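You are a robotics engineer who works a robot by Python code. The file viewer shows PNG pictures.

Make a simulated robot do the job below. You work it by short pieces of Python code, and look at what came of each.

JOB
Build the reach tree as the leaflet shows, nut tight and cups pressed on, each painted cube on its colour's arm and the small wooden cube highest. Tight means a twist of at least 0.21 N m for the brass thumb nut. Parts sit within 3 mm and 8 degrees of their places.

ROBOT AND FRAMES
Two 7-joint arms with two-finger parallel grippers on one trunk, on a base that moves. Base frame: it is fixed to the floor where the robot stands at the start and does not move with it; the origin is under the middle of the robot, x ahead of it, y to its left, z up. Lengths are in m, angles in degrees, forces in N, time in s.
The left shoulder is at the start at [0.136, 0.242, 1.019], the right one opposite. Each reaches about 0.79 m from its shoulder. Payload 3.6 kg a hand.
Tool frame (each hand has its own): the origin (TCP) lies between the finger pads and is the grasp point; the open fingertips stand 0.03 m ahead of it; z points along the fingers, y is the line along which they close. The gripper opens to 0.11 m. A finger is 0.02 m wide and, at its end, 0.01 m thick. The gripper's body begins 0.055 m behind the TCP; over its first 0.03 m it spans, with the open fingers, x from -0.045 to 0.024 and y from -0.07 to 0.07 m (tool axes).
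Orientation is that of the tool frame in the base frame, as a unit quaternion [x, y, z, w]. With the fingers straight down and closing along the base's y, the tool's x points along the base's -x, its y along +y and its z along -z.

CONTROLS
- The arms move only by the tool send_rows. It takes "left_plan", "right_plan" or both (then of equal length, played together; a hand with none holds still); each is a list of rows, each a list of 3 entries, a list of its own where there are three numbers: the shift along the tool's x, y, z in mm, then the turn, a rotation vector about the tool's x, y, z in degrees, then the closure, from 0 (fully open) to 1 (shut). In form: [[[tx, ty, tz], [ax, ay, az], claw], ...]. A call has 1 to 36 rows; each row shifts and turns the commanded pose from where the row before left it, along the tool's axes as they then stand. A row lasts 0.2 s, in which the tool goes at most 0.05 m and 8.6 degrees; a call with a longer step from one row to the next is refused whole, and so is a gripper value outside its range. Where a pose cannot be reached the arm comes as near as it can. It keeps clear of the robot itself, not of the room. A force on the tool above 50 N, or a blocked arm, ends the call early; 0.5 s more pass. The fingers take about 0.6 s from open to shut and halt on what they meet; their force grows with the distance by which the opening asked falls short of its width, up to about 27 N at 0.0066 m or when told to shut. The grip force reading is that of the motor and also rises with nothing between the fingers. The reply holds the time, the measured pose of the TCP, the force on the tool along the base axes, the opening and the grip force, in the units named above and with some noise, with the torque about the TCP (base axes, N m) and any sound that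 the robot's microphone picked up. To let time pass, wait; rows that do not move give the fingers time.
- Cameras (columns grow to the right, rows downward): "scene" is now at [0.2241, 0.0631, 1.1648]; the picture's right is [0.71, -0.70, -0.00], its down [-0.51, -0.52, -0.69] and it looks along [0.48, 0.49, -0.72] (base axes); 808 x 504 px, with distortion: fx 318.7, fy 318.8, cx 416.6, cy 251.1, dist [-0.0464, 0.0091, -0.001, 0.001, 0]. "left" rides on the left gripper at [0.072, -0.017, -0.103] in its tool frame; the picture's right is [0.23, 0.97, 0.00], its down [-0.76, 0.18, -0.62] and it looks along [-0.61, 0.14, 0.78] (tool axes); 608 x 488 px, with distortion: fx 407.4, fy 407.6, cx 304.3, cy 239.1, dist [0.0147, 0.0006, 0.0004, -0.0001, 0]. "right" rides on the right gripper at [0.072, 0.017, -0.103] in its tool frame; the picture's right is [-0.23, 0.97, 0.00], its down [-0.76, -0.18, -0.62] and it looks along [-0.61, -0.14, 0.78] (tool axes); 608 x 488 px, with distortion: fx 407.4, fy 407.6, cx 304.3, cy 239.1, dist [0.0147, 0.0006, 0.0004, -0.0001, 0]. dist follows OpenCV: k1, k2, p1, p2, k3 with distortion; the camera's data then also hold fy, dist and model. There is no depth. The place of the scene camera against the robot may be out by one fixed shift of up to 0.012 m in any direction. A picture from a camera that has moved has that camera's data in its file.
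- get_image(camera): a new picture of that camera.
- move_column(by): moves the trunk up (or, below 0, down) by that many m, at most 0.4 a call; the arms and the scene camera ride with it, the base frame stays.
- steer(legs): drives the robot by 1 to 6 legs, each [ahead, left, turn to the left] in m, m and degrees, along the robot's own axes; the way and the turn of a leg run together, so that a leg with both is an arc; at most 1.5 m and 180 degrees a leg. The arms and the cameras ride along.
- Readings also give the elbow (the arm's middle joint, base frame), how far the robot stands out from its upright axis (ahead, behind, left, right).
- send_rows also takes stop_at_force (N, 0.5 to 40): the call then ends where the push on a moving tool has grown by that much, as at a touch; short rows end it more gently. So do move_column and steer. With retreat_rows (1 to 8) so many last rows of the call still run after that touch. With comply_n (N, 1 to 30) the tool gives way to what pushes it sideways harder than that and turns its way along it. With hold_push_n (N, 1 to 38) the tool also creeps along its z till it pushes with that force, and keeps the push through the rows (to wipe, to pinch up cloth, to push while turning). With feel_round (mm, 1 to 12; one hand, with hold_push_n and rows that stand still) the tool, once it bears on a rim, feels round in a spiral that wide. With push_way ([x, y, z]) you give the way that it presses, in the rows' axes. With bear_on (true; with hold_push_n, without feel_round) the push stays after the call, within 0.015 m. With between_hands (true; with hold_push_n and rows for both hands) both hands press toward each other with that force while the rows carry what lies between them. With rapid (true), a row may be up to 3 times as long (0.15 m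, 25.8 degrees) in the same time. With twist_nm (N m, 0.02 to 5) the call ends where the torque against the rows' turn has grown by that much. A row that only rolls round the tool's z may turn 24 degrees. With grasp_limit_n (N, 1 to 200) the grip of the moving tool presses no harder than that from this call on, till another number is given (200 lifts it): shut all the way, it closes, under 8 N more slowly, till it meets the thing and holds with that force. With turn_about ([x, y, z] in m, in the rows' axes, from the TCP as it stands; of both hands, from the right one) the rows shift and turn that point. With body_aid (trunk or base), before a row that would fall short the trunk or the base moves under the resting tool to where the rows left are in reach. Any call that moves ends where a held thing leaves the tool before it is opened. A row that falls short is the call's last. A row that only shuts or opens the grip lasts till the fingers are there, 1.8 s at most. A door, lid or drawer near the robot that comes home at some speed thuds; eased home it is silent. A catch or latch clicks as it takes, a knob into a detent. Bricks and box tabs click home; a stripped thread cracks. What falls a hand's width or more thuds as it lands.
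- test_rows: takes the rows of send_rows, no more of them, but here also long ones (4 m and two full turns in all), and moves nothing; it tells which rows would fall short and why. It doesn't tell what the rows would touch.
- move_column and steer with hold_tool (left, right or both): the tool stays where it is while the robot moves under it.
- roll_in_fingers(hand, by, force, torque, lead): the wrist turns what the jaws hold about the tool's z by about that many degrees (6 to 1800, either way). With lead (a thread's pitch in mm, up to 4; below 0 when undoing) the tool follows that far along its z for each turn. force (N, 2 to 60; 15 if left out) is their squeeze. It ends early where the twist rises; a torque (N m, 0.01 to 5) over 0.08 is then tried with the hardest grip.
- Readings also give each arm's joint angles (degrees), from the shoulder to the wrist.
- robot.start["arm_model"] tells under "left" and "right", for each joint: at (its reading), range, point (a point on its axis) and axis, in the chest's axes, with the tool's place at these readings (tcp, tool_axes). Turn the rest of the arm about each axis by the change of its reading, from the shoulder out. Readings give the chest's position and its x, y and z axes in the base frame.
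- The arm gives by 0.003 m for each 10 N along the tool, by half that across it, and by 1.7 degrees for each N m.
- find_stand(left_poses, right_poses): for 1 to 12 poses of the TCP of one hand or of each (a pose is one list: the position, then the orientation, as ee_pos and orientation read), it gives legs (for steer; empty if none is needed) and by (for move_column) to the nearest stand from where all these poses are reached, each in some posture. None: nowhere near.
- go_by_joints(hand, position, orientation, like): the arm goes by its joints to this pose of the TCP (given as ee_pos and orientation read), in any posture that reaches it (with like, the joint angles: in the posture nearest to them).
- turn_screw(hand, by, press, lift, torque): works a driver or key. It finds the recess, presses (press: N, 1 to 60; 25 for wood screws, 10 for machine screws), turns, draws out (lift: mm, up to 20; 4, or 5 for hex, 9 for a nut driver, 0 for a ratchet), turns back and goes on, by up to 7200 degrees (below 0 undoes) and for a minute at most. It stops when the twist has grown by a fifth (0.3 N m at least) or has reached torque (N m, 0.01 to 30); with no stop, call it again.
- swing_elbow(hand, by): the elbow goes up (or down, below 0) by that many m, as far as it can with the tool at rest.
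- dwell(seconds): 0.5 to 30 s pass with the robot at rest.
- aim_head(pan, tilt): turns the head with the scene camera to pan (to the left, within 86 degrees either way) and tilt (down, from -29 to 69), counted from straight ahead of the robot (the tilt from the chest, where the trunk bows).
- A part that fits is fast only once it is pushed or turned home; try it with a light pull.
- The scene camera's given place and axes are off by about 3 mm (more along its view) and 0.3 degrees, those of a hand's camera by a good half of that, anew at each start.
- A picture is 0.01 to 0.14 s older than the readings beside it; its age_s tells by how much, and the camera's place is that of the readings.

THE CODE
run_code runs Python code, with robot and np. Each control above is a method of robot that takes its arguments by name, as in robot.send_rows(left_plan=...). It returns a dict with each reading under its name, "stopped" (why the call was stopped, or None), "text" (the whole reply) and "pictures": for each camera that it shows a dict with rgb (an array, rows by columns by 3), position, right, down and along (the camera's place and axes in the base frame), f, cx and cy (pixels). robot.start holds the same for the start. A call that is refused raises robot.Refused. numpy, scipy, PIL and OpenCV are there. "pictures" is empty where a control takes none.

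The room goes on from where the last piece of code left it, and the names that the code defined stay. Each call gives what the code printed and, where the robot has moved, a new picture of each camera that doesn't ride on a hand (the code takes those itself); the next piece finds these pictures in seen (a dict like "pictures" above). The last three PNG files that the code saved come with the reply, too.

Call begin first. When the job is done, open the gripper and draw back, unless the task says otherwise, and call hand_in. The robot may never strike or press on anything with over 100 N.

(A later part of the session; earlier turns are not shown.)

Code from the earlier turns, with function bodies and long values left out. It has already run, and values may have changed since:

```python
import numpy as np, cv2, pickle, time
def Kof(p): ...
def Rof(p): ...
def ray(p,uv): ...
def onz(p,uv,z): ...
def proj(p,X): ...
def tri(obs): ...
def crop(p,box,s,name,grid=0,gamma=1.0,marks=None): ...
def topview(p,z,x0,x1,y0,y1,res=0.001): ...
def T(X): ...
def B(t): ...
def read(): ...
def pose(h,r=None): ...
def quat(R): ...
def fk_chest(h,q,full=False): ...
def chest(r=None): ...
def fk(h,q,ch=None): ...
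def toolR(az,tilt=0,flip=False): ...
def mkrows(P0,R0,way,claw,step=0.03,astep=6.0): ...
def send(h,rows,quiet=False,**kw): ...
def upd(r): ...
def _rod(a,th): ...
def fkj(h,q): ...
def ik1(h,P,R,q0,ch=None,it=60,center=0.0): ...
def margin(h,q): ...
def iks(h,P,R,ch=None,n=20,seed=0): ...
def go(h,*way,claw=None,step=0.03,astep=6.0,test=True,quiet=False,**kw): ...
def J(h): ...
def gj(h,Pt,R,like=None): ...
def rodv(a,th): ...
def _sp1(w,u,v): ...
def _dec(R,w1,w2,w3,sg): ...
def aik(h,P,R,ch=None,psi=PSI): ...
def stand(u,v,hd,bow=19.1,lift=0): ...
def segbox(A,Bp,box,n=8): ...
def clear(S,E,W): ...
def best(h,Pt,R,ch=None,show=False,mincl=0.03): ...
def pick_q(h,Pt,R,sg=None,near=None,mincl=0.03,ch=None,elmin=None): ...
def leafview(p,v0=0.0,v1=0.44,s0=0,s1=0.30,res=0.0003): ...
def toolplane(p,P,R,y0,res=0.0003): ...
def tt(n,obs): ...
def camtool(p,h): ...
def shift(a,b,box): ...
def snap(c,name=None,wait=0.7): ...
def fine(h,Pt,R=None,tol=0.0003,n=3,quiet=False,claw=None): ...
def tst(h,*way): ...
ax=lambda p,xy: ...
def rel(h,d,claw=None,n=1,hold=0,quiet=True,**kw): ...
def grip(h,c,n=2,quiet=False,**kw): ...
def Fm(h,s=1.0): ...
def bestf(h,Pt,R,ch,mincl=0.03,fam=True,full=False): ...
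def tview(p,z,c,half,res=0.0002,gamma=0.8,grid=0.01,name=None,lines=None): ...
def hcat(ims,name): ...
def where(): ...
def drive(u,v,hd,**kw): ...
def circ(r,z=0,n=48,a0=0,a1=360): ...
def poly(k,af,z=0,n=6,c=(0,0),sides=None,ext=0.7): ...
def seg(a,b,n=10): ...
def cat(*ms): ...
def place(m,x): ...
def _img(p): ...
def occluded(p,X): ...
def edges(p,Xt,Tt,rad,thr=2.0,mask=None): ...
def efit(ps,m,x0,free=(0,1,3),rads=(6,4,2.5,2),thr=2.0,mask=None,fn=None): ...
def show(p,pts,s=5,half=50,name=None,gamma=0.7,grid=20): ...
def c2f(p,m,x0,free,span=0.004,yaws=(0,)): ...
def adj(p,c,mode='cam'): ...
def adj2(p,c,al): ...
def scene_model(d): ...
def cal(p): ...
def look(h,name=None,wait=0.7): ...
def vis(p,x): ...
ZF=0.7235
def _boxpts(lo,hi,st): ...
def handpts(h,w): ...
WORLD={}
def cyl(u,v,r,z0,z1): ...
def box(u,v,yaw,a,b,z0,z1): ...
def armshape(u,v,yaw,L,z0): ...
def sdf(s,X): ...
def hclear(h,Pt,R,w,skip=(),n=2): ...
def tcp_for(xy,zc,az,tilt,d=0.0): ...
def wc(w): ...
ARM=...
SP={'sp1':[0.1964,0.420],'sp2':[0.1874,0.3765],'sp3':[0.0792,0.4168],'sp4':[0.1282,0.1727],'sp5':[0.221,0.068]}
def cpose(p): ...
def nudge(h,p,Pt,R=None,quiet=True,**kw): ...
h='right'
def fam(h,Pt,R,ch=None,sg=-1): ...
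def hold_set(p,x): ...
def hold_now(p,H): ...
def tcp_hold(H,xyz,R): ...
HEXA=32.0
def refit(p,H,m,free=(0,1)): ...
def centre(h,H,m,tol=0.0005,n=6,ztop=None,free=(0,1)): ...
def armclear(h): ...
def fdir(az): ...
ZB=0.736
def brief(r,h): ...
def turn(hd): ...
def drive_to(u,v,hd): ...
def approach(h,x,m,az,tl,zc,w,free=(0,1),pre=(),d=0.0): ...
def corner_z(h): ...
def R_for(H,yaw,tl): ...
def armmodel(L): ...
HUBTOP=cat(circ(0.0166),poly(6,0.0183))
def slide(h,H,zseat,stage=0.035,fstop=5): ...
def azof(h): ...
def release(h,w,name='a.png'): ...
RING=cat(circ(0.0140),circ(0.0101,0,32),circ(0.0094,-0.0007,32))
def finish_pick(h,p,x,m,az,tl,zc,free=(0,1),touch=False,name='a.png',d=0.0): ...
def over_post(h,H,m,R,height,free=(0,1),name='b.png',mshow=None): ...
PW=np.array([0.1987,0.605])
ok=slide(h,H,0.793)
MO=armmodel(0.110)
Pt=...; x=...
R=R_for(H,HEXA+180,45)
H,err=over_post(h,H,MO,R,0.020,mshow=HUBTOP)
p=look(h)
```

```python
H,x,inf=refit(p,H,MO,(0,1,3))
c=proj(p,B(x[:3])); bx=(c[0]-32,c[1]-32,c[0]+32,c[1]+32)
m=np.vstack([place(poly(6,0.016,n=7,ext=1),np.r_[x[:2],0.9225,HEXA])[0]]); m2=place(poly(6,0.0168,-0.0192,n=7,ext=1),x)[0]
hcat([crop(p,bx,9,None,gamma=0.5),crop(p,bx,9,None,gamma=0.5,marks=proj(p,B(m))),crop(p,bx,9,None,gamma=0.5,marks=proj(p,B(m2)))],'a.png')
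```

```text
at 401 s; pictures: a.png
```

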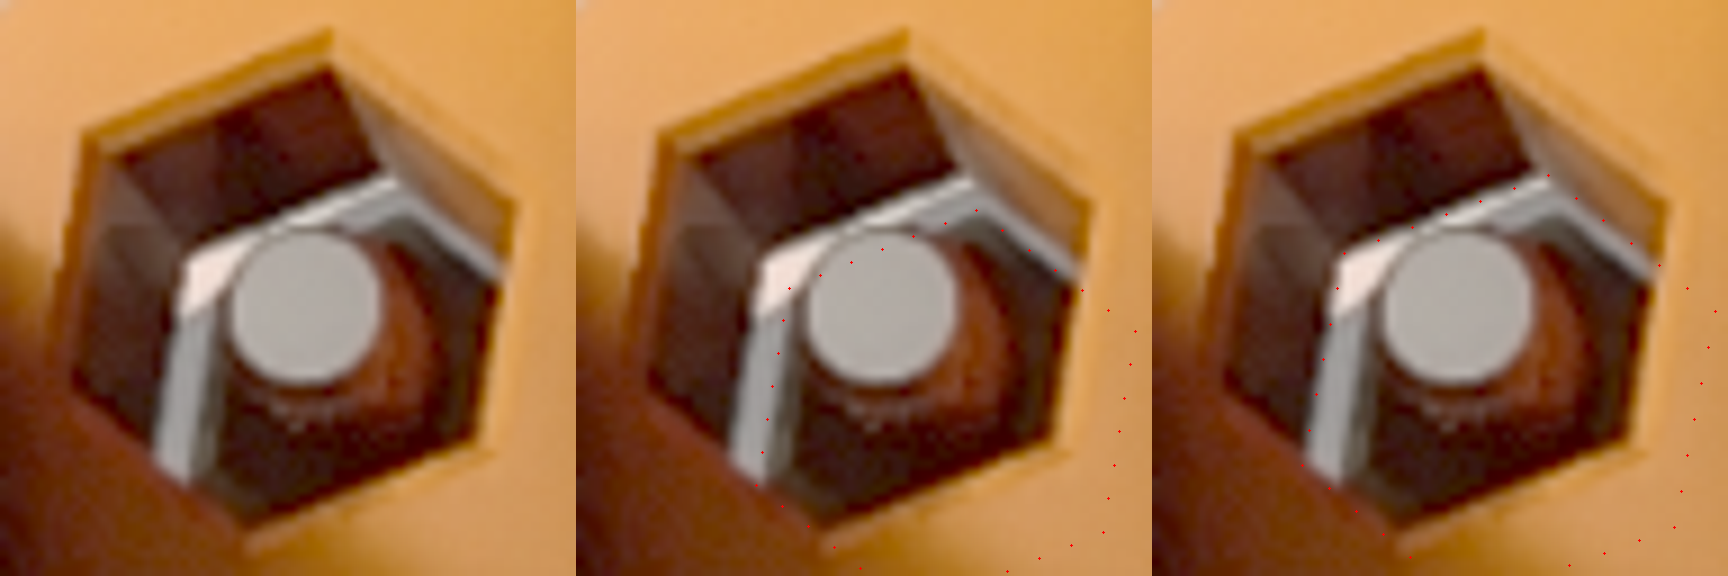

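```python
rel(h,[0,0,-0.016],n=12,stop_at_force=4,quiet=False)
ok=slide(h,H,0.813); print(ok)
assert ok
p=release(h,0.05)
WORLD['torange']=armshape(*PW,212,0.110,0.793)
for hd in (25,35,45):
    ch=stand(-0.358,0.28,hd,13.1,0.074)
    for az in (25,35,45):
        Pt,R=tcp_for(SP['sp2'],ZF+0.004,az,45)
        print(hd,az,hclear(h,Pt,R,0.037,(('sp2','fing'),),3),bestf(h,Pt,R,ch,0.02,full=True),bestf(h,Pt+[0,0,0.08],R,ch,0.02))
```

```text
right t=404.1 T=[0.1839 0.5988 0.945 ] azf=20.1 tilt=45.5 roll=0.0 F=[0.8 0.2 0.4] M=[ 0.   -0.07 -0.07] w=0.0326 g=26.7 el=[0.18 0.29 1.06]
 z 0.9303 F [ 0.8 -0.2 -0.4] xy [0.198  0.6036] el [0.18 0.29 1.06] 0.126
 z 0.8955 F [ 2.6 -2.3  0.4] xy [0.1983 0.6044] el [0.17 0.29 1.04] 0.124
 z 0.8591 F [2.3 0.4 0.2] xy [0.1972 0.6045] el [0.17 0.29 1.02] 0.124
 z 0.8247 F [1.1 2.7 0.8] xy [0.1973 0.6045] el [0.17 0.28 1.01] 0.112
 z 0.8193 F [ 0.1 -0.8 -0.2] xy [0.1994 0.6027] el [0.16 0.28 1.01] 0.109
 z 0.8137 F [-0.5 -1.   1.9] xy [0.1981 0.6044] el [0.16 0.28 1.  ] 0.106
True
right t=421.7 T=[0.1383 0.5826 0.8765] azf=20.2 tilt=45.5 roll=0.1 F=[-1.2  0.  -0.4] M=[ 0.01 -0.02  0.01] w=0.0496 g=0.0 el=[0.16 0.29 1.02]
right t=424.2 T=[0.1312 0.5197 1.012 ] azf=50.3 tilt=45.1 roll=0.0 F=[-1.3 -0.9 -0.1] M=[ 0.02  0.01 -0.02] w=0.0496 g=0.1 el=[0.2  0.18 1.07]
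25 25 [(0.1, 'fing', 'sp1'), (8.4, 'fing', 'nut'), (19.4, 'body', 'white')] (array([  88.,   35., -117.,  115.,   39.,  -86.,  -47.]), array([0.14, 0.07, 1.02]), np.float64(0.11), np.float64(0.04)) 19
25 35 [(4.1, 'fing', 'sp1'), (5.9, 'fing', 'nut'), (16.4, 'fing', 'cup1')] (array([  88.,   40., -116.,  116.,   31.,  -74.,  -60.]), array([0.13, 0.04, 1.03]), np.float64(0.11), np.float64(0.05)) 18
25 45 [(3.2, 'fing', 'nut'), (8.8, 'fing', 'sp1'), (12.7, 'fing', 'cup1')] (array([  87.,   44., -115.,  116.,   26.,  -61.,  -74.]), array([0.13, 0.02, 1.03]), np.float64(0.11), np.float64(0.05)) 18
35 25 [(0.1, 'fing', 'sp1'), (8.4, 'fing', 'nut'), (19.4, 'body', 'white')] (array([  93.,   46., -126.,  124.,   37.,  -90.,  -36.]), array([0.17, 0.1 , 1.05]), np.float64(0.11), np.float64(0.07)) 10
35 35 [(4.1, 'fing', 'sp1'), (5.9, 'fing', 'nut'), (16.4, 'fing', 'cup1')] (array([  92.,   51., -126.,  124.,   27.,  -78.,  -49.]), array([0.16, 0.07, 1.05]), np.float64(0.11), np.float64(0.09)) 9
35 45 [(3.2, 'fing', 'nut'), (8.8, 'fing', 'sp1'), (12.7, 'fing', 'cup1')] (array([  92.,   57., -125.,  124.,   19.,  -64.,  -62.]), array([0.16, 0.04, 1.05]), np.float64(0.11), np.float64(0.11)) 9
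45 25 [(0.1, 'fing', 'sp1'), (8.4, 'fing', 'nut'), (19.4, 'body', 'white')] (array([  93.,   60., -131.,  131.,   32.,  -93.,  -30.]), array([0.19, 0.12, 1.06]), np.float64(0.11), np.float64(0.11)) 2
45 35 [(4.1, 'fing', 'sp1'), (5.9, 'fing', 'nut'), (16.4, 'fing', 'cup1')] (array([  92.,   66., -131.,  131.,   21.,  -80.,  -43.]), array([0.18, 0.09, 1.06]), np.float64(0.11), np.float64(0.11)) 1
45 45 [(3.2, 'fing', 'nut'), (8.8, 'fing', 'sp1'), (12.7, 'fing', 'cup1')] (array([  91.,   72., -130.,  130.,   12.,  -65.,  -57.]), array([0.17, 0.06, 1.06]), np.float64(0.11), np.float64(0.11)) 2
at 424 s; pictures: scene, a.png
```

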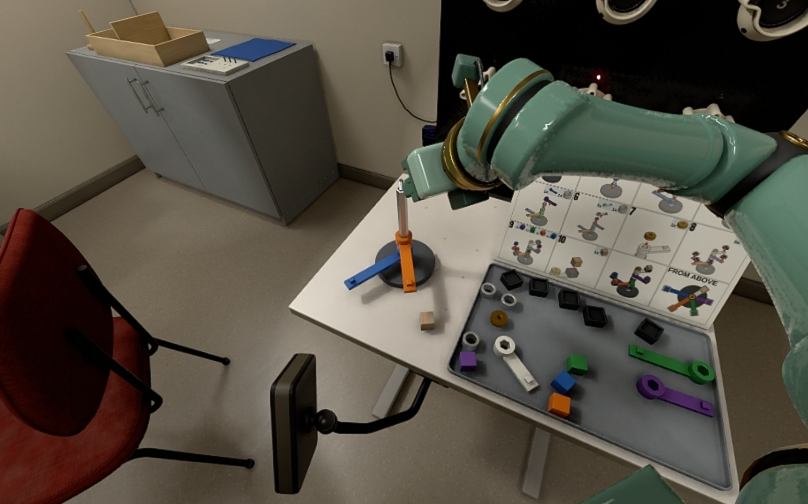

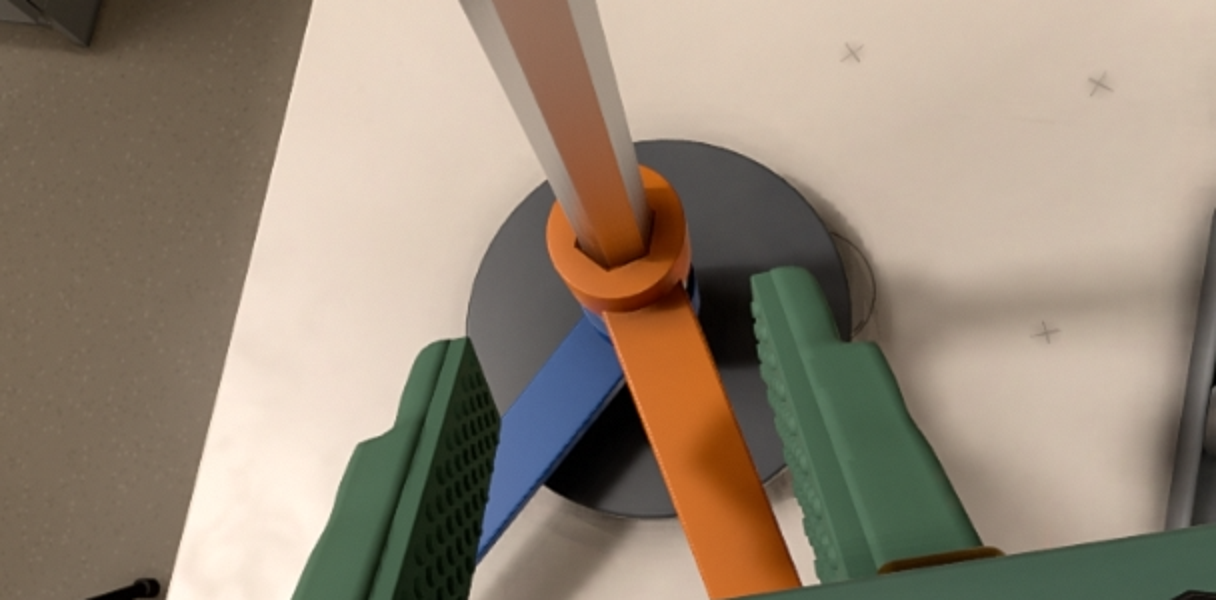

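```python
turn(22)
p,x,Pt,R=approach(h,np.array(SP['sp2']+[0.742,0]),RING,39,45,ZF+0.0055,0.037,pre=[([0.17,0.36,0.92],toolR(39,45,True))])
print(hclear(h,Pt,R,0.037,(('sp2','fing'),),3))
crop(p,(100,0,550,300),2.5,'a.png',marks=proj(p,B(place(RING,x)[0])))
```

```text
drive (array([-0.3554,  0.2801]), 22.1) None [0.546, 0.312, 0.695, 0.527] []
right t=429.1 T=[0.1762 0.3663 0.8103] azf=39.0 tilt=45.2 roll=0.2 F=[-0.4  0.1 -0.6] M=[-0.02  0.04  0.01] w=0.0366 g=0.1 el=[ 0.09 -0.01  0.95]
[ 64.6  42.6 -78.8 121.2  41.1 -82.1 -90.1]
 fit [0.1879 0.376  0.742  0.    ] 0.77 0.71
 fit [0.1877 0.3768 0.742  0.    ] 0.62 0.7 off [-1.  -0.7 21.4]
[(5.7, 'fing', 'sp1'), (6.1, 'fing', 'nut'), (14.7, 'fing', 'cup1')]
at 432 s; pictures: scene, a.png
```

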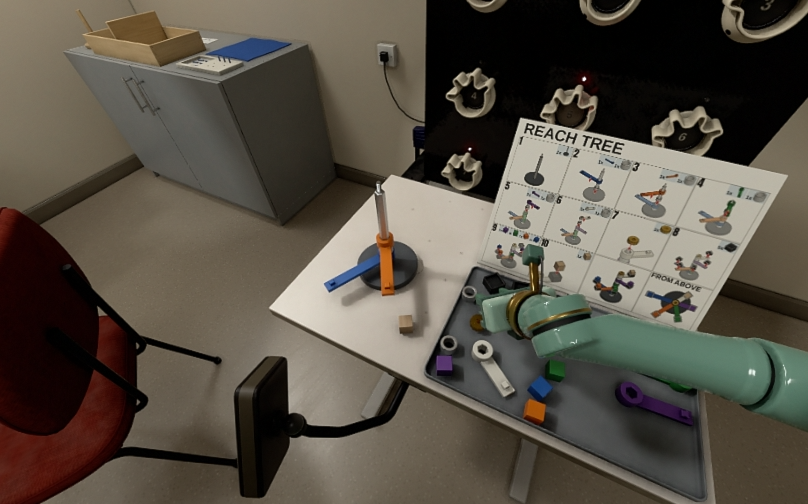

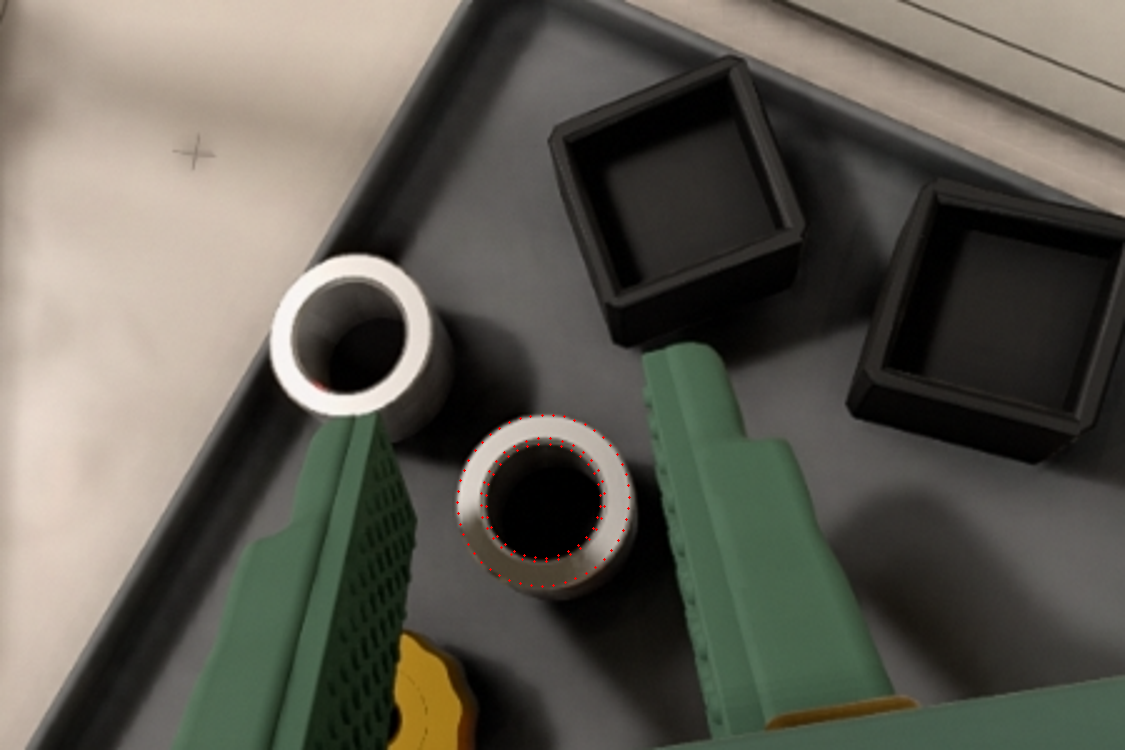

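```python
H=finish_pick(h,p,x,RING,39,45,ZF+0.0055); del WORLD['sp2']
go(h,([0.16,0.35,0.9],None),([0.14,0.33,1.02],toolR(28,45,True)))
turn(45)
H,err=over_post(h,H,RING,toolR(55,45,True),0.018)
```

```text
right t=434.4 T=[0.1771 0.3653 0.7581] azf=39.2 tilt=44.9 roll=-0.1 F=[ 0.2  0.9 -0.1] M=[ 0.01 -0.03  0.02] w=0.0366 g=0.1 el=[ 0.07 -0.01  0.94]
 corner 0.729795045069817
 off [ 0.3 -0.9  1.9] 0.62 0.62
right t=435.8 T=[0.1773 0.3655 0.7586] azf=39.2 tilt=44.9 roll=-0.1 F=[ 0.  -0.2  0.1] M=[-0.01  0.02 -0.05] w=0.0281 g=27.0 el=[ 0.07 -0.01  0.94]
 held [0.1882 0.376  0.742  0.    ] [-0.0019 -0.      0.0222] 0.44 0.62
 lifted [0.1885 0.3762 0.7925 0.0486] (array([-0.15,  0.14,  0.  ,  0.  ]), 0.85, 0.44)
right t=441.8 T=[0.1382 0.3289 1.0201] azf=27.7 tilt=45.3 roll=0.0 F=[-0.1 -0.2 -0.2] M=[-0.   -0.01 -0.03] w=0.0281 g=26.6 el=[0.13 0.01 1.09]
drive (array([-0.3585,  0.2795]), 45.3) None [0.507, 0.321, 0.695, 0.505] []
right t=446.5 T=[0.1875 0.591  0.9863] azf=54.8 tilt=45.1 roll=0.2 F=[-0.5 -1.2  0.1] M=[ 0.01 -0.04  0.  ] w=0.0281 g=26.7 el=[0.19 0.22 1.04]
[ 83.2  42.1 -62.6 114.3  74.9 -99.  -95.5]
[ 0.1974  0.6031  0.9687 15.7337] (array([-0.41, -0.4 ,  0.  ,  0.  ]), 0.72, 0.67)
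right t=449.3 T=[0.1903 0.5949 0.9647] azf=54.8 tilt=45.1 roll=0.2 F=[-0.6  0.2  0. ] M=[ 0.   -0.02 -0.01] w=0.0281 g=27.1 el=[0.19 0.21 1.02]
 top [ 0.1987  0.6065  0.9474 15.7539] err mm [ 0.02 -1.64] 0.4 1.0 (array([-0.01, -0.01,  0.  ,  0.  ]), 0.72, 0.56)
 top [ 0.1986  0.6062  0.9468 15.662 ] err mm [ 0.03 -0.64] 0.48 1.0 (array([ 0.09, -0.02,  0.  ,  0.  ]), 0.84, 0.59)
 top [ 0.1987  0.6063  0.9468 15.6668] err mm [ 0.07 -0.71] 0.42 1.0 (array([0.  , 0.02, 0.  , 0.  ]), 0.82, 0.6)
 top [ 0.1992  0.6063  0.9457 15.687 ] err mm [-0.83 -0.31] 0.45 1.0 (array([ 0.07, -0.03,  0.  ,  0.  ]), 0.95, 0.62)
 top [ 0.1998  0.6045  0.9457 15.6183] err mm [-0.76  0.67] 0.53 1.0 (array([0.04, 0.11, 0.  , 0.  ]), 0.98, 0.62)
 top [ 0.1977  0.6035  0.945  15.7218] err mm [-0.11  0.75] 0.28 1.0 (array([-0.03, -0.06,  0.  ,  0.  ]), 0.89, 0.62)
at 455 s; pictures: scene, a.png, b.png
```

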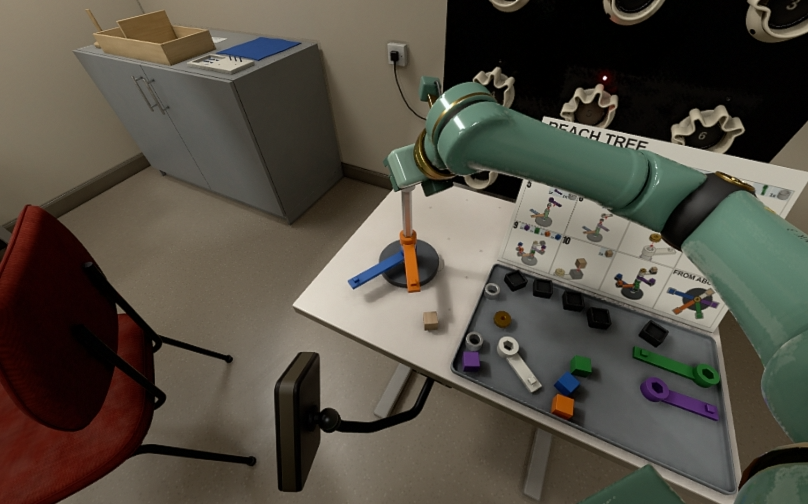

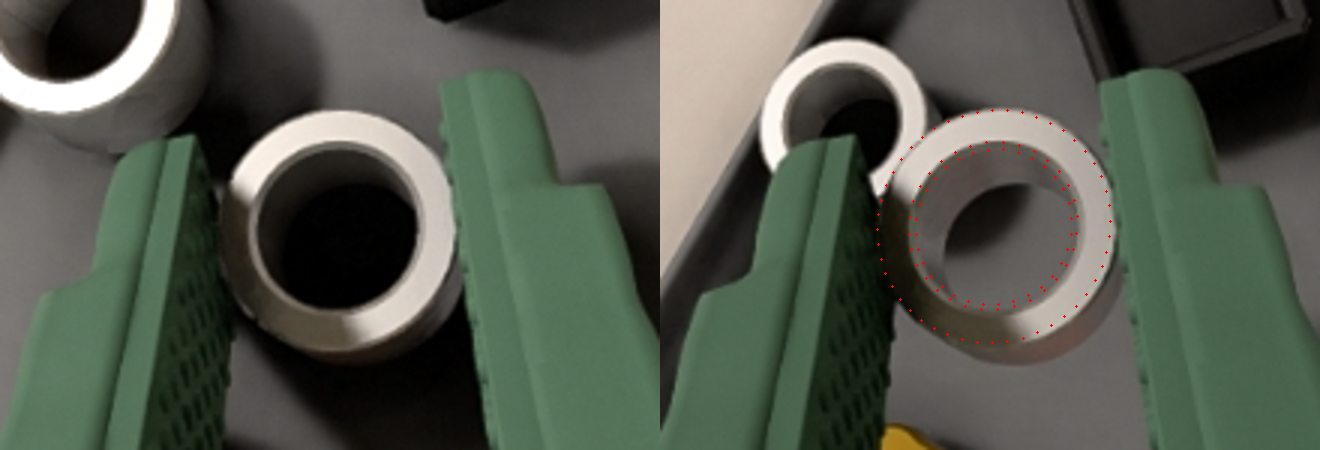

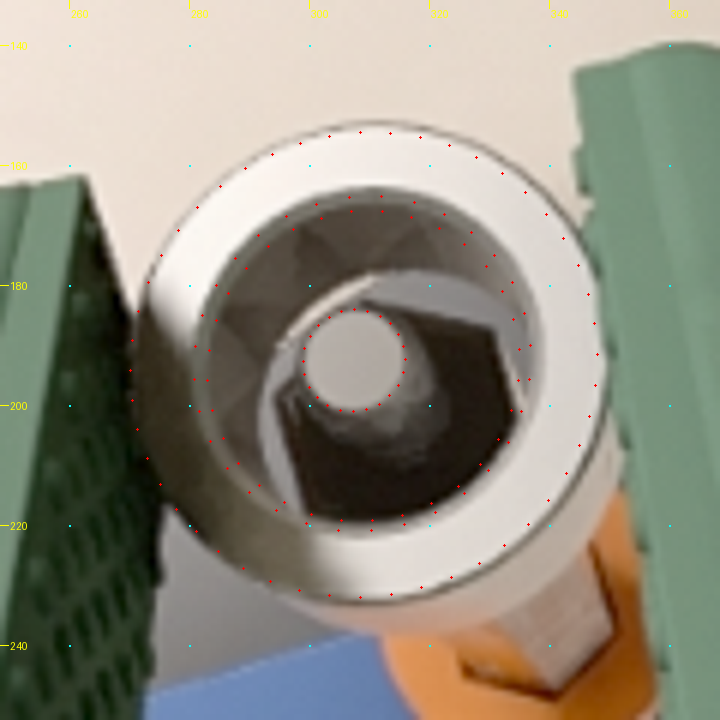

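```python
rel(h,[0,0.0003,-0.012],n=10,stop_at_force=4,quiet=False)
ok=slide(h,H,0.831); print(ok)
assert ok
p=release(h,0.046)
WORLD['stack']=[cyl(*PW,0.0142,ZB,0.831)]
r=upd(robot.swing_elbow(hand='right',by=0.1)); brief(r,h); print(J(h))
```

```text
right t=457.2 T=[0.19   0.593  0.9483] azf=54.9 tilt=44.9 roll=-0.1 F=[-0.7  0.6 -0.9] M=[0.01 0.02 0.  ] w=0.0281 g=26.7 el=[0.19 0.21 1.02]
 z 0.9314 F [ 0.  -0.1 -0.4] xy [0.1977 0.6045] el [0.19 0.21 1.02] 0.105
 z 0.8969 F [ 0.3  0.1 -0.4] xy [0.199 0.605] el [0.18 0.21 1.  ] 0.109
 z 0.8642 F [-0.6 -1.3  0. ] xy [0.1977 0.6049] el [0.18 0.2  0.98] 0.112
 z 0.8355 F [-0.8 -1.3 -0.3] xy [0.199  0.6043] el [0.17 0.2  0.97] 0.111
 z 0.8296 F [-0.1 -0.6  1.8] xy [0.198  0.6057] el [0.17 0.2  0.97] 0.111
True
right t=472.3 T=[0.1642 0.5551 0.896 ] azf=55.2 tilt=45.0 roll=-0.1 F=[ 0.6  0.2 -0.1] M=[ 0.01 -0.02  0.01] w=0.046 g=0.1 el=[0.18 0.17 0.99]
right t=474.6 T=[0.1291 0.5213 1.0098] azf=50.1 tilt=45.1 roll=0.1 F=[0.  0.  0.1] M=[-0.02 -0.02 -0.03] w=0.046 g=0.0 el=[0.2  0.19 1.06]
right t=475.9 T=[0.1296 0.52   1.0083] azf=50.1 tilt=45.1 roll=0.1 F=[0.4 0.2 0.5] M=[-0.02 -0.    0.  ] w=0.046 g=0.0 el=[0.2  0.17 1.15]
[116.5  51.5 -96.  134.9  83.3 -95.6 -67.8]
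at 476 s; pictures: scene, a.png
```

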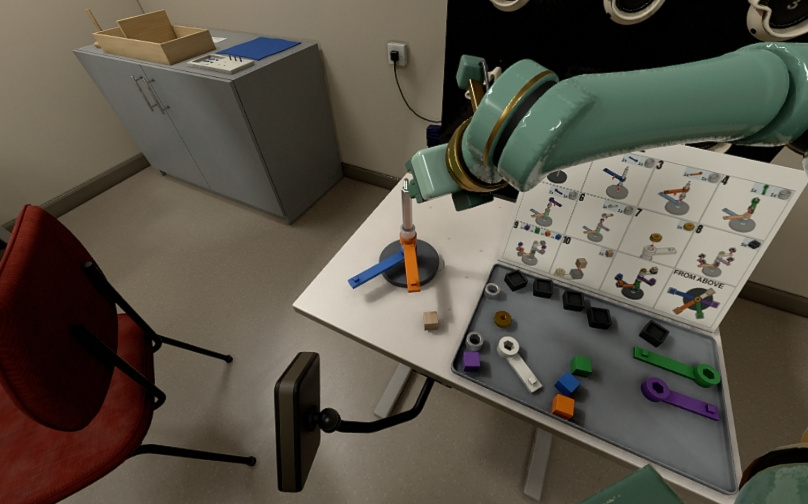

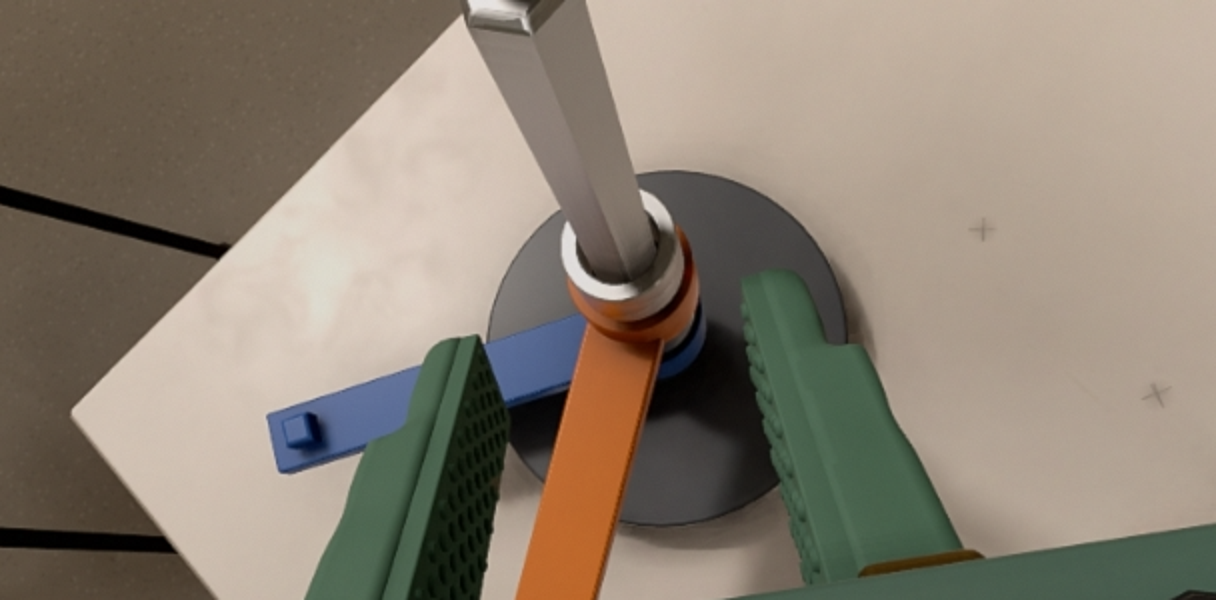

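```python
turn(5)
for az in (-110,-100,-90):
    Pt,R=tcp_for(ARM['green'],0.7335,az,0,0.01); print(az,hclear(h,Pt,R,0.046,(('green','fing'),),3),bestf(h,Pt,R,None,0.02,full=True))
for az in (60,70):
    Pt,R=tcp_for([0.172,0.17],0.7335,az,0,0.01); print(az,hclear(h,Pt,R,0.046,('green',),3),bestf(h,Pt,R,None,0.02,full=True))
tst(h,([0.16,0.15,0.95],toolR(-20,15,True)),([0.178,0.05,0.85],toolR(-105,0,True)),([0.178,0.0455,0.7635],None),([0.178,0.0455,0.83],None),([0.17,0.13,0.83],toolR(-20,0,True)),([0.172,0.17,0.83],toolR(60,0,True)),([0.172,0.17,0.7635],None))
MG=armmodel(0.095)
p,x,Pt,R=approach(h,np.array([0.1779,0.0455,0.7437,89.6]),MG,-105,0,0.7335,0.046,(0,1),pre=[([0.16,0.15,0.95],toolR(-20,15,True)),([0.178,0.05,0.87],toolR(-105,0,True))],d=0.01)
crop(p,(100,0,550,300),2.5,'a.png',marks=proj(p,B(place(MG,x)[0])))
```

```text
drive (array([-0.3553,  0.2815]), 5.5) None [0.542, 0.307, 0.694, 0.533] []
-110 [(3.8, 'fing', 'rim'), (10.3, 'fing', 'purple'), (56.3, 'body', 'leaf')] (array([  91.,   52., -101.,   98.,  103.,  -84.,    9.]), array([-0.  , -0.16,  1.05]), np.float64(0.11), np.float64(0.09))
-100 [(8.9, 'fing', 'rim'), (10.1, 'fing', 'purple'), (57.6, 'body', 'leaf')] (array([  91.,   52., -101.,   98.,  103.,  -84.,   -1.]), array([-0.  , -0.16,  1.05]), np.float64(0.11), np.float64(0.09))
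-90 [(10.9, 'fing', 'purple'), (14.5, 'fing', 'rim'), (52.5, 'fing', 'cup5')] (array([  91.,   52., -101.,   98.,  103.,  -84.,  -11.]), array([-0.  , -0.16,  1.05]), np.float64(0.11), np.float64(0.09))
60 [(20.2, 'fing', 'cup5'), (35.3, 'fing', 'cup4'), (38.2, 'fing', 'cg')] (array([  86.,   35.,  -94.,   95.,  102.,  -93., -144.]), array([ 0.04, -0.08,  1.02]), np.float64(0.11), np.float64(0.07))
70 [(19.7, 'fing', 'cup5'), (31.2, 'fing', 'cup4'), (34.6, 'fing', 'purple')] (array([  86.,   35.,  -94.,   95.,  102.,  -93., -154.]), array([ 0.04, -0.08,  1.02]), np.float64(0.11), np.float64(0.07))
every row is in reach
right t=484.8 T=[0.1789 0.0451 0.8182] azf=-105.0 tilt=0.1 roll=0.2 F=[-1.2  0.3  0. ] M=[0.01 0.05 0.03] w=0.046 g=0.2 el=[ 0.   -0.16  1.11]
[ 108.5   51.8 -115.2  102.4  112.3  -81.8    3.9]
 fit [ 0.1776  0.0451  0.7437 89.6   ] 0.56 0.75
 fit [ 0.1785  0.045   0.7437 89.6   ] 0.83 0.7 off [-1.1  0.9 20.7]
at 487 s; pictures: scene, a.png
```

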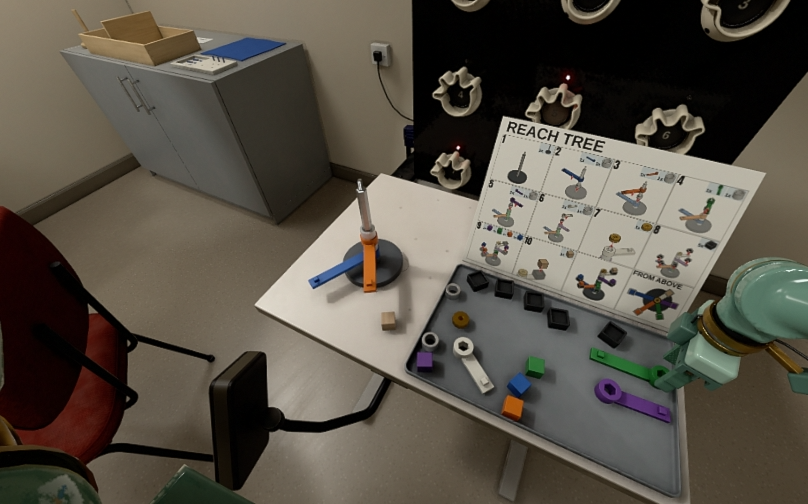

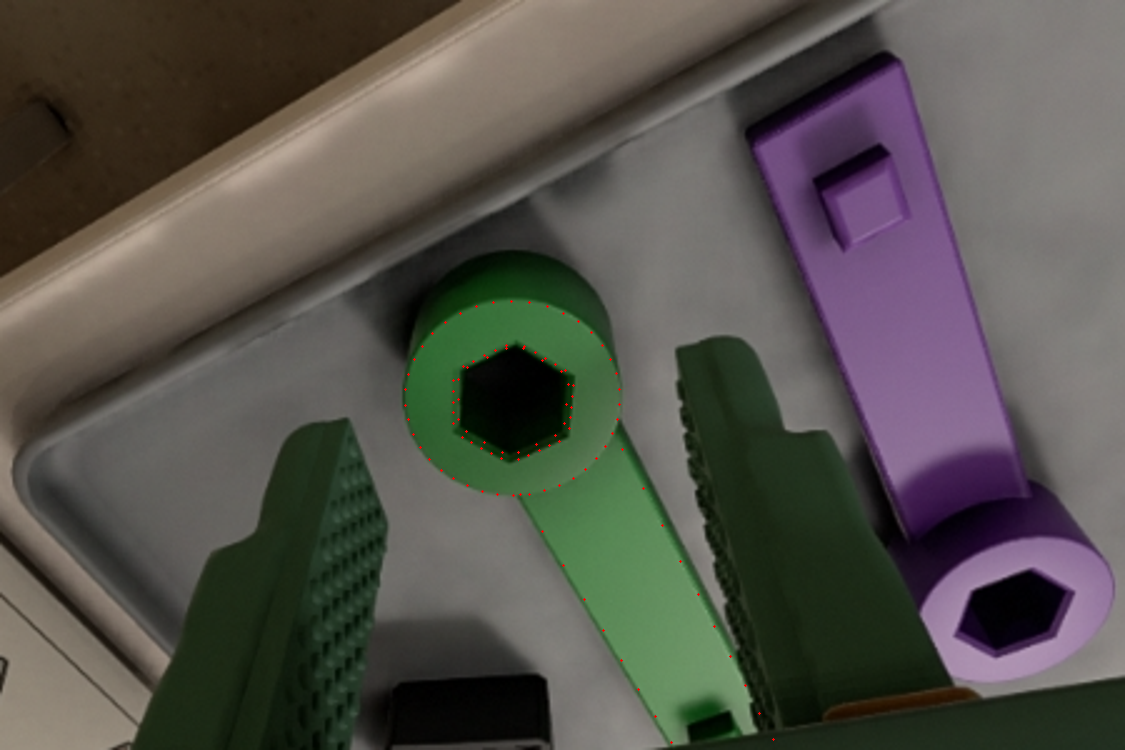

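```python
H=finish_pick(h,p,x,MG,-105,0,0.7330,d=0.01); del WORLD['green']
zt=T(pose(h)[0])[2]
go(h,([0.178,0.06,0.83],None),([0.175,0.13,0.83],toolR(-20,0,True)),([0.177,0.177,0.83],toolR(65,0,True)),([0.177,0.177,0.772],None),step=0.02)
def setdown(h,dz=0.014,f=3.5):
    r=rel(h,[0,0,-dz],n=int(dz/0.0012),stop_at_force=f,quiet=False); F=Fm(h,0.6); print(' F',F); return r
r=setdown(h); assert r['stopped']
p=look(h); x=hold_now(p,H); print(x)
grip(h,wc(0.046),quiet=True); rel(h,[0,0,0.06],n=4,quiet=False)
p=look(h); x[2]=0.7437; x,e,f=efit(p,MG,x,(0,1,3)); print(x,e,f)
crop(p,(100,0,550,300),2.5,'a.png',marks=proj(p,B(place(MG,x)[0])))
WORLD['green']=armshape(x[0],x[1],x[3],0.095,ZF); XG=x.copy()
for az in (50,60,70):
    Pt,R=tcp_for(x,ZF+0.005,az,45); print(az,hclear(h,Pt,R,0.046,(('green','fing'),),3),bestf(h,Pt,R,None,0.02,full=True))
```

```text
right t=489.4 T=[0.1767 0.045  0.7617] azf=-104.9 tilt=-0.2 roll=0.3 F=[-0.3  0.4  0.4] M=[-0.02  0.03  0.  ] w=0.046 g=0.1 el=[ 0.01 -0.15  1.08]
 corner 0.731733764367098
 off [-0.3  0.1 -0.6] 0.48 0.72
right t=491.3 T=[0.1773 0.0447 0.7631] azf=-104.9 tilt=-0.2 roll=0.3 F=[-0.1  0.1  1. ] M=[ 0.05 -0.01  0.01] w=0.0328 g=26.9 el=[ 0.01 -0.15  1.08]
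 held [ 0.1768  0.045   0.7437 89.6   ] [-0.0003  0.0002  0.0194] 0.44 0.68
 lifted [ 0.1777  0.0444  0.7951 89.5393] (array([-0.01,  0.01,  0.  ,  0.  ]), 0.64, 0.59)
right t=502.3 T=[0.1781 0.1747 0.772 ] azf=65.2 tilt=-0.1 roll=0.2 F=[-0.4  0.4 -0.7] M=[-0.04  0.03  0.03] w=0.0328 g=27.5 el=[ 0.05 -0.08  1.03]
right t=504.8 T=[0.1786 0.1768 0.7627] azf=65.2 tilt=-0.2 roll=0.2 F=[-0.   0.1  0.8] M=[-0.01 -0.02 -0.01] w=0.0328 g=26.8 el=[ 0.05 -0.07  1.03] | stopped in row 10 (right hand): the force on the tool changed by as much as was asked
 F [0.1552 0.2145 1.28  ]
[   0.178     0.1778    0.7439 -100.4764]
right t=508.1 T=[0.1765 0.1769 0.8223] azf=65.2 tilt=-0.1 roll=0.2 F=[ 0.6  0.1 -0.2] M=[ 0.03  0.02 -0.03] w=0.0466 g=0.0 el=[ 0.05 -0.08  1.06]
[   0.178     0.1778    0.7437 -101.1309] 0.8258653853360969 0.6851851851851852
50 [(18.3, 'fing', 'cup5'), (20.4, 'body', 'purple'), (26.7, 'fing', 'cup4')] (array([  84.,   54., -109.,  113.,   35.,  -30., -122.]), array([-0.02, -0.17,  1.03]), np.float64(0.11), np.float64(0.09))
60 [(14.7, 'fing', 'cup5'), (20.4, 'body', 'purple'), (22.0, 'fing', 'cup4')] (array([  82.,   55., -105.,  108.,   61.,  -23., -159.]), array([-0.03, -0.17,  1.03]), np.float64(0.11), np.float64(0.08))
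70 [(11.8, 'fing', 'cup5'), (17.7, 'fing', 'cup4'), (21.0, 'body', 'purple')] (array([  81.,   55., -101.,  103.,   95.,  -25.,  161.]), array([-0.03, -0.17,  1.02]), np.float64(0.11), np.float64(0.07))
at 509 s; pictures: scene, a.png
```

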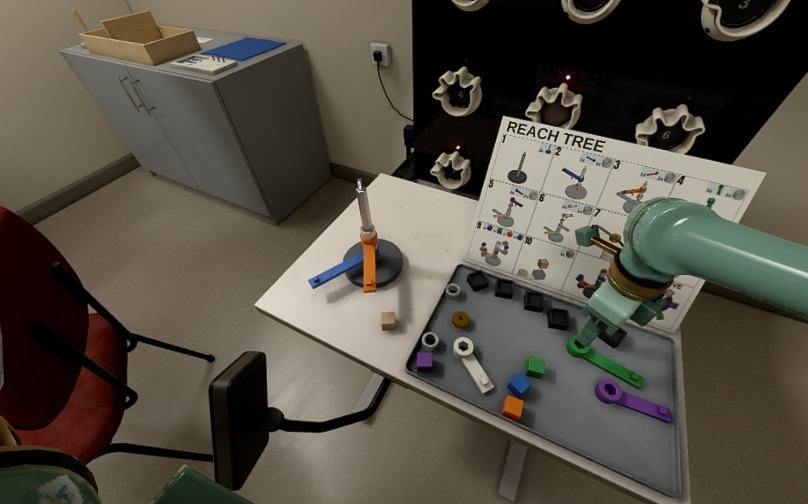

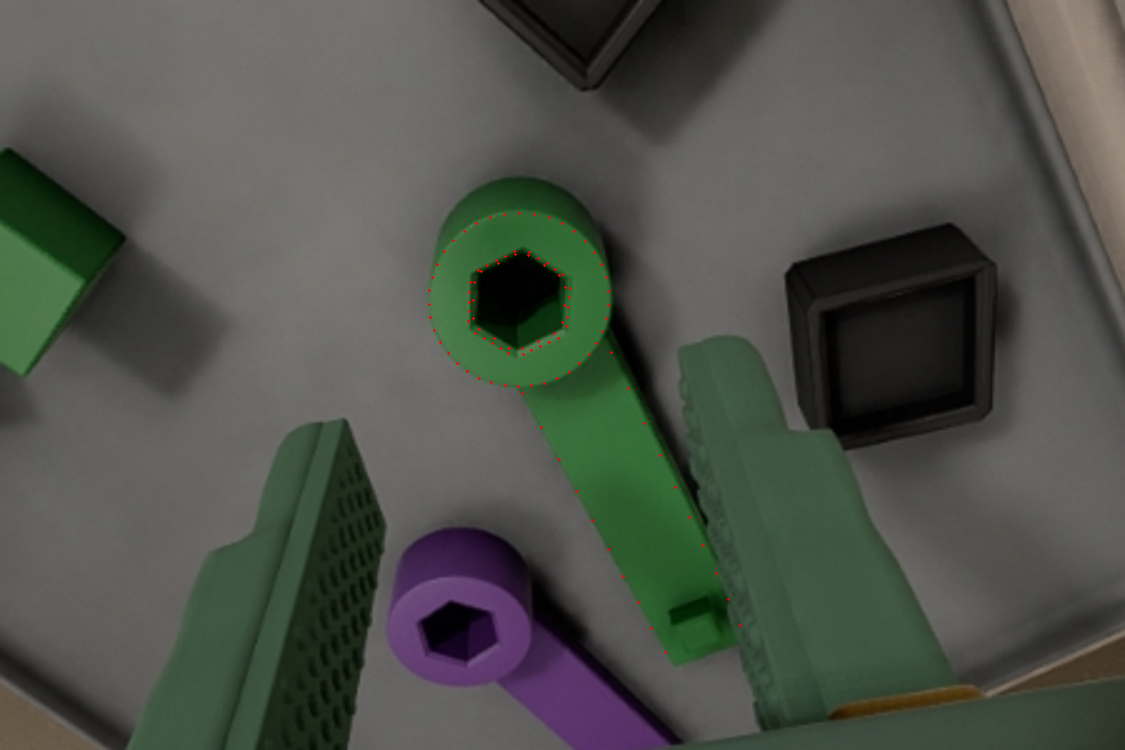

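```python
XG[3]=-100.8
p,x,Pt,R=approach(h,XG,MG,48,45,ZF+0.006,0.047,(0,1))
H=finish_pick(h,p,x,MG,48,45,ZF+0.006,free=(0,1)); del WORLD['green']
go(h,([0.16,0.17,0.9],toolR(35,45,True)),([0.14,0.17,1.02],toolR(20,45,True))); print(J(h))
turn(45)
R=R_for(H,HEXA+240,45)
H,err=over_post(h,H,MG,R,0.020,mshow=HUBTOP)
p=look(h); H2,x,inf=refit(p,H,MG,(0,1,3)); print(x,inf)
def hexcheck(p,x,name='c.png'):
    c=proj(p,B(x[:3])); bx=(c[0]-32,c[1]-32,c[0]+32,c[1]+32)
    m=place(poly(6,0.016,n=7,ext=1),np.r_[x[:2],0.9225,HEXA])[0]; m2=place(poly(6,0.0168,-0.0192,n=7,ext=1),x)[0]
    hcat([crop(p,bx,8,None,gamma=0.5,marks=proj(p,B(m))),crop(p,bx,8,None,gamma=0.5,marks=proj(p,B(m2)))],name)
hexcheck(p,x)
```

```text
right t=511.0 T=[0.1691 0.1663 0.8127] azf=47.7 tilt=45.2 roll=-0.1 F=[-0.   0.4 -0.4] M=[ 0.01 -0.   -0.03] w=0.0466 g=0.1 el=[-0.05 -0.19  0.99]
[  66.9   58.3  -78.9  120.7   54.6  -47.7 -136.5]
 fit [   0.1792    0.178     0.7437 -100.8   ] 0.76 0.63
 fit [   0.1789    0.1779    0.7437 -100.8   ] 1.14 0.45 off [ 1.4  0.4 21.6]
right t=515.5 T=[0.1672 0.1682 0.7559] azf=48.3 tilt=45.1 roll=-0.1 F=[-0.6  0.7 -0.8] M=[-0.01  0.    0.01] w=0.0466 g=0.1 el=[-0.06 -0.18  0.97]
 corner 0.7276291659161954
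 off [-1.   0.  -0.4] 0.71 0.52
right t=517.3 T=[0.168  0.1669 0.7566] azf=48.4 tilt=45.1 roll=-0.1 F=[ 0.1 -0.1  0.8] M=[-0.01  0.02  0.03] w=0.0323 g=26.7 el=[-0.06 -0.18  0.98]
 held [   0.1784    0.1784    0.7437 -100.8   ] [0.0003 0.0001 0.0202] 0.87 0.45
 lifted [   0.1779    0.1787    0.794  -100.7748] (array([-0.07, -0.12,  0.  ,  0.  ]), 0.79, 0.57)
right t=523.1 T=[0.1376 0.1693 1.0218] azf=20.0 tilt=45.1 roll=0.1 F=[ 0.4  0.5 -1.5] M=[-0.01  0.04  0.02] w=0.0323 g=26.5 el=[ 0.   -0.16  1.09]
[  96.6   51.6  -70.5  140.4   89.2 -106.6  -75.9]
drive (array([-0.3521,  0.2768]), 45.400000000000006) None [0.515, 0.32, 0.695, 0.539] []
right t=528.7 T=[0.1915 0.592  0.9856] azf=61.3 tilt=45.0 roll=-0.0 F=[-0.6 -0.1 -0.4] M=[ 0.04  0.01 -0.01] w=0.0323 g=27.1 el=[0.2  0.2  1.05]
[  87.9   45.5  -67.9  113.2   76.6  -88.1 -104.8]
[  0.1989   0.6056   0.9732 -87.8183] (array([ 0.02, -0.05,  0.  ,  0.  ]), 0.66, 0.61)
right t=531.3 T=[0.193  0.5909 0.9593] azf=60.8 tilt=45.1 roll=-0.2 F=[ 0.5 -0.5 -1. ] M=[0. 0. 0.] w=0.0323 g=27.0 el=[0.19 0.19 1.04]
 top [  0.1998   0.6047   0.9464 -88.2893] err mm [-0.82  0.16] 0.14 1.0 (array([0.05, 0.07, 0.  , 0.  ]), 0.63, 0.58)
 top [  0.1984   0.6043   0.948  -88.2809] err mm [0.29 0.22] 0.35 0.96 (array([-0.02,  0.01,  0.  ,  0.  ]), 0.72, 0.56)
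[  0.1985   0.6043   0.9479 -88.7598] (array([ 0.01, -0.01,  0.  , -0.48]), 0.73, 0.54)
at 534 s; pictures: scene, a.png, b.png, c.png
```

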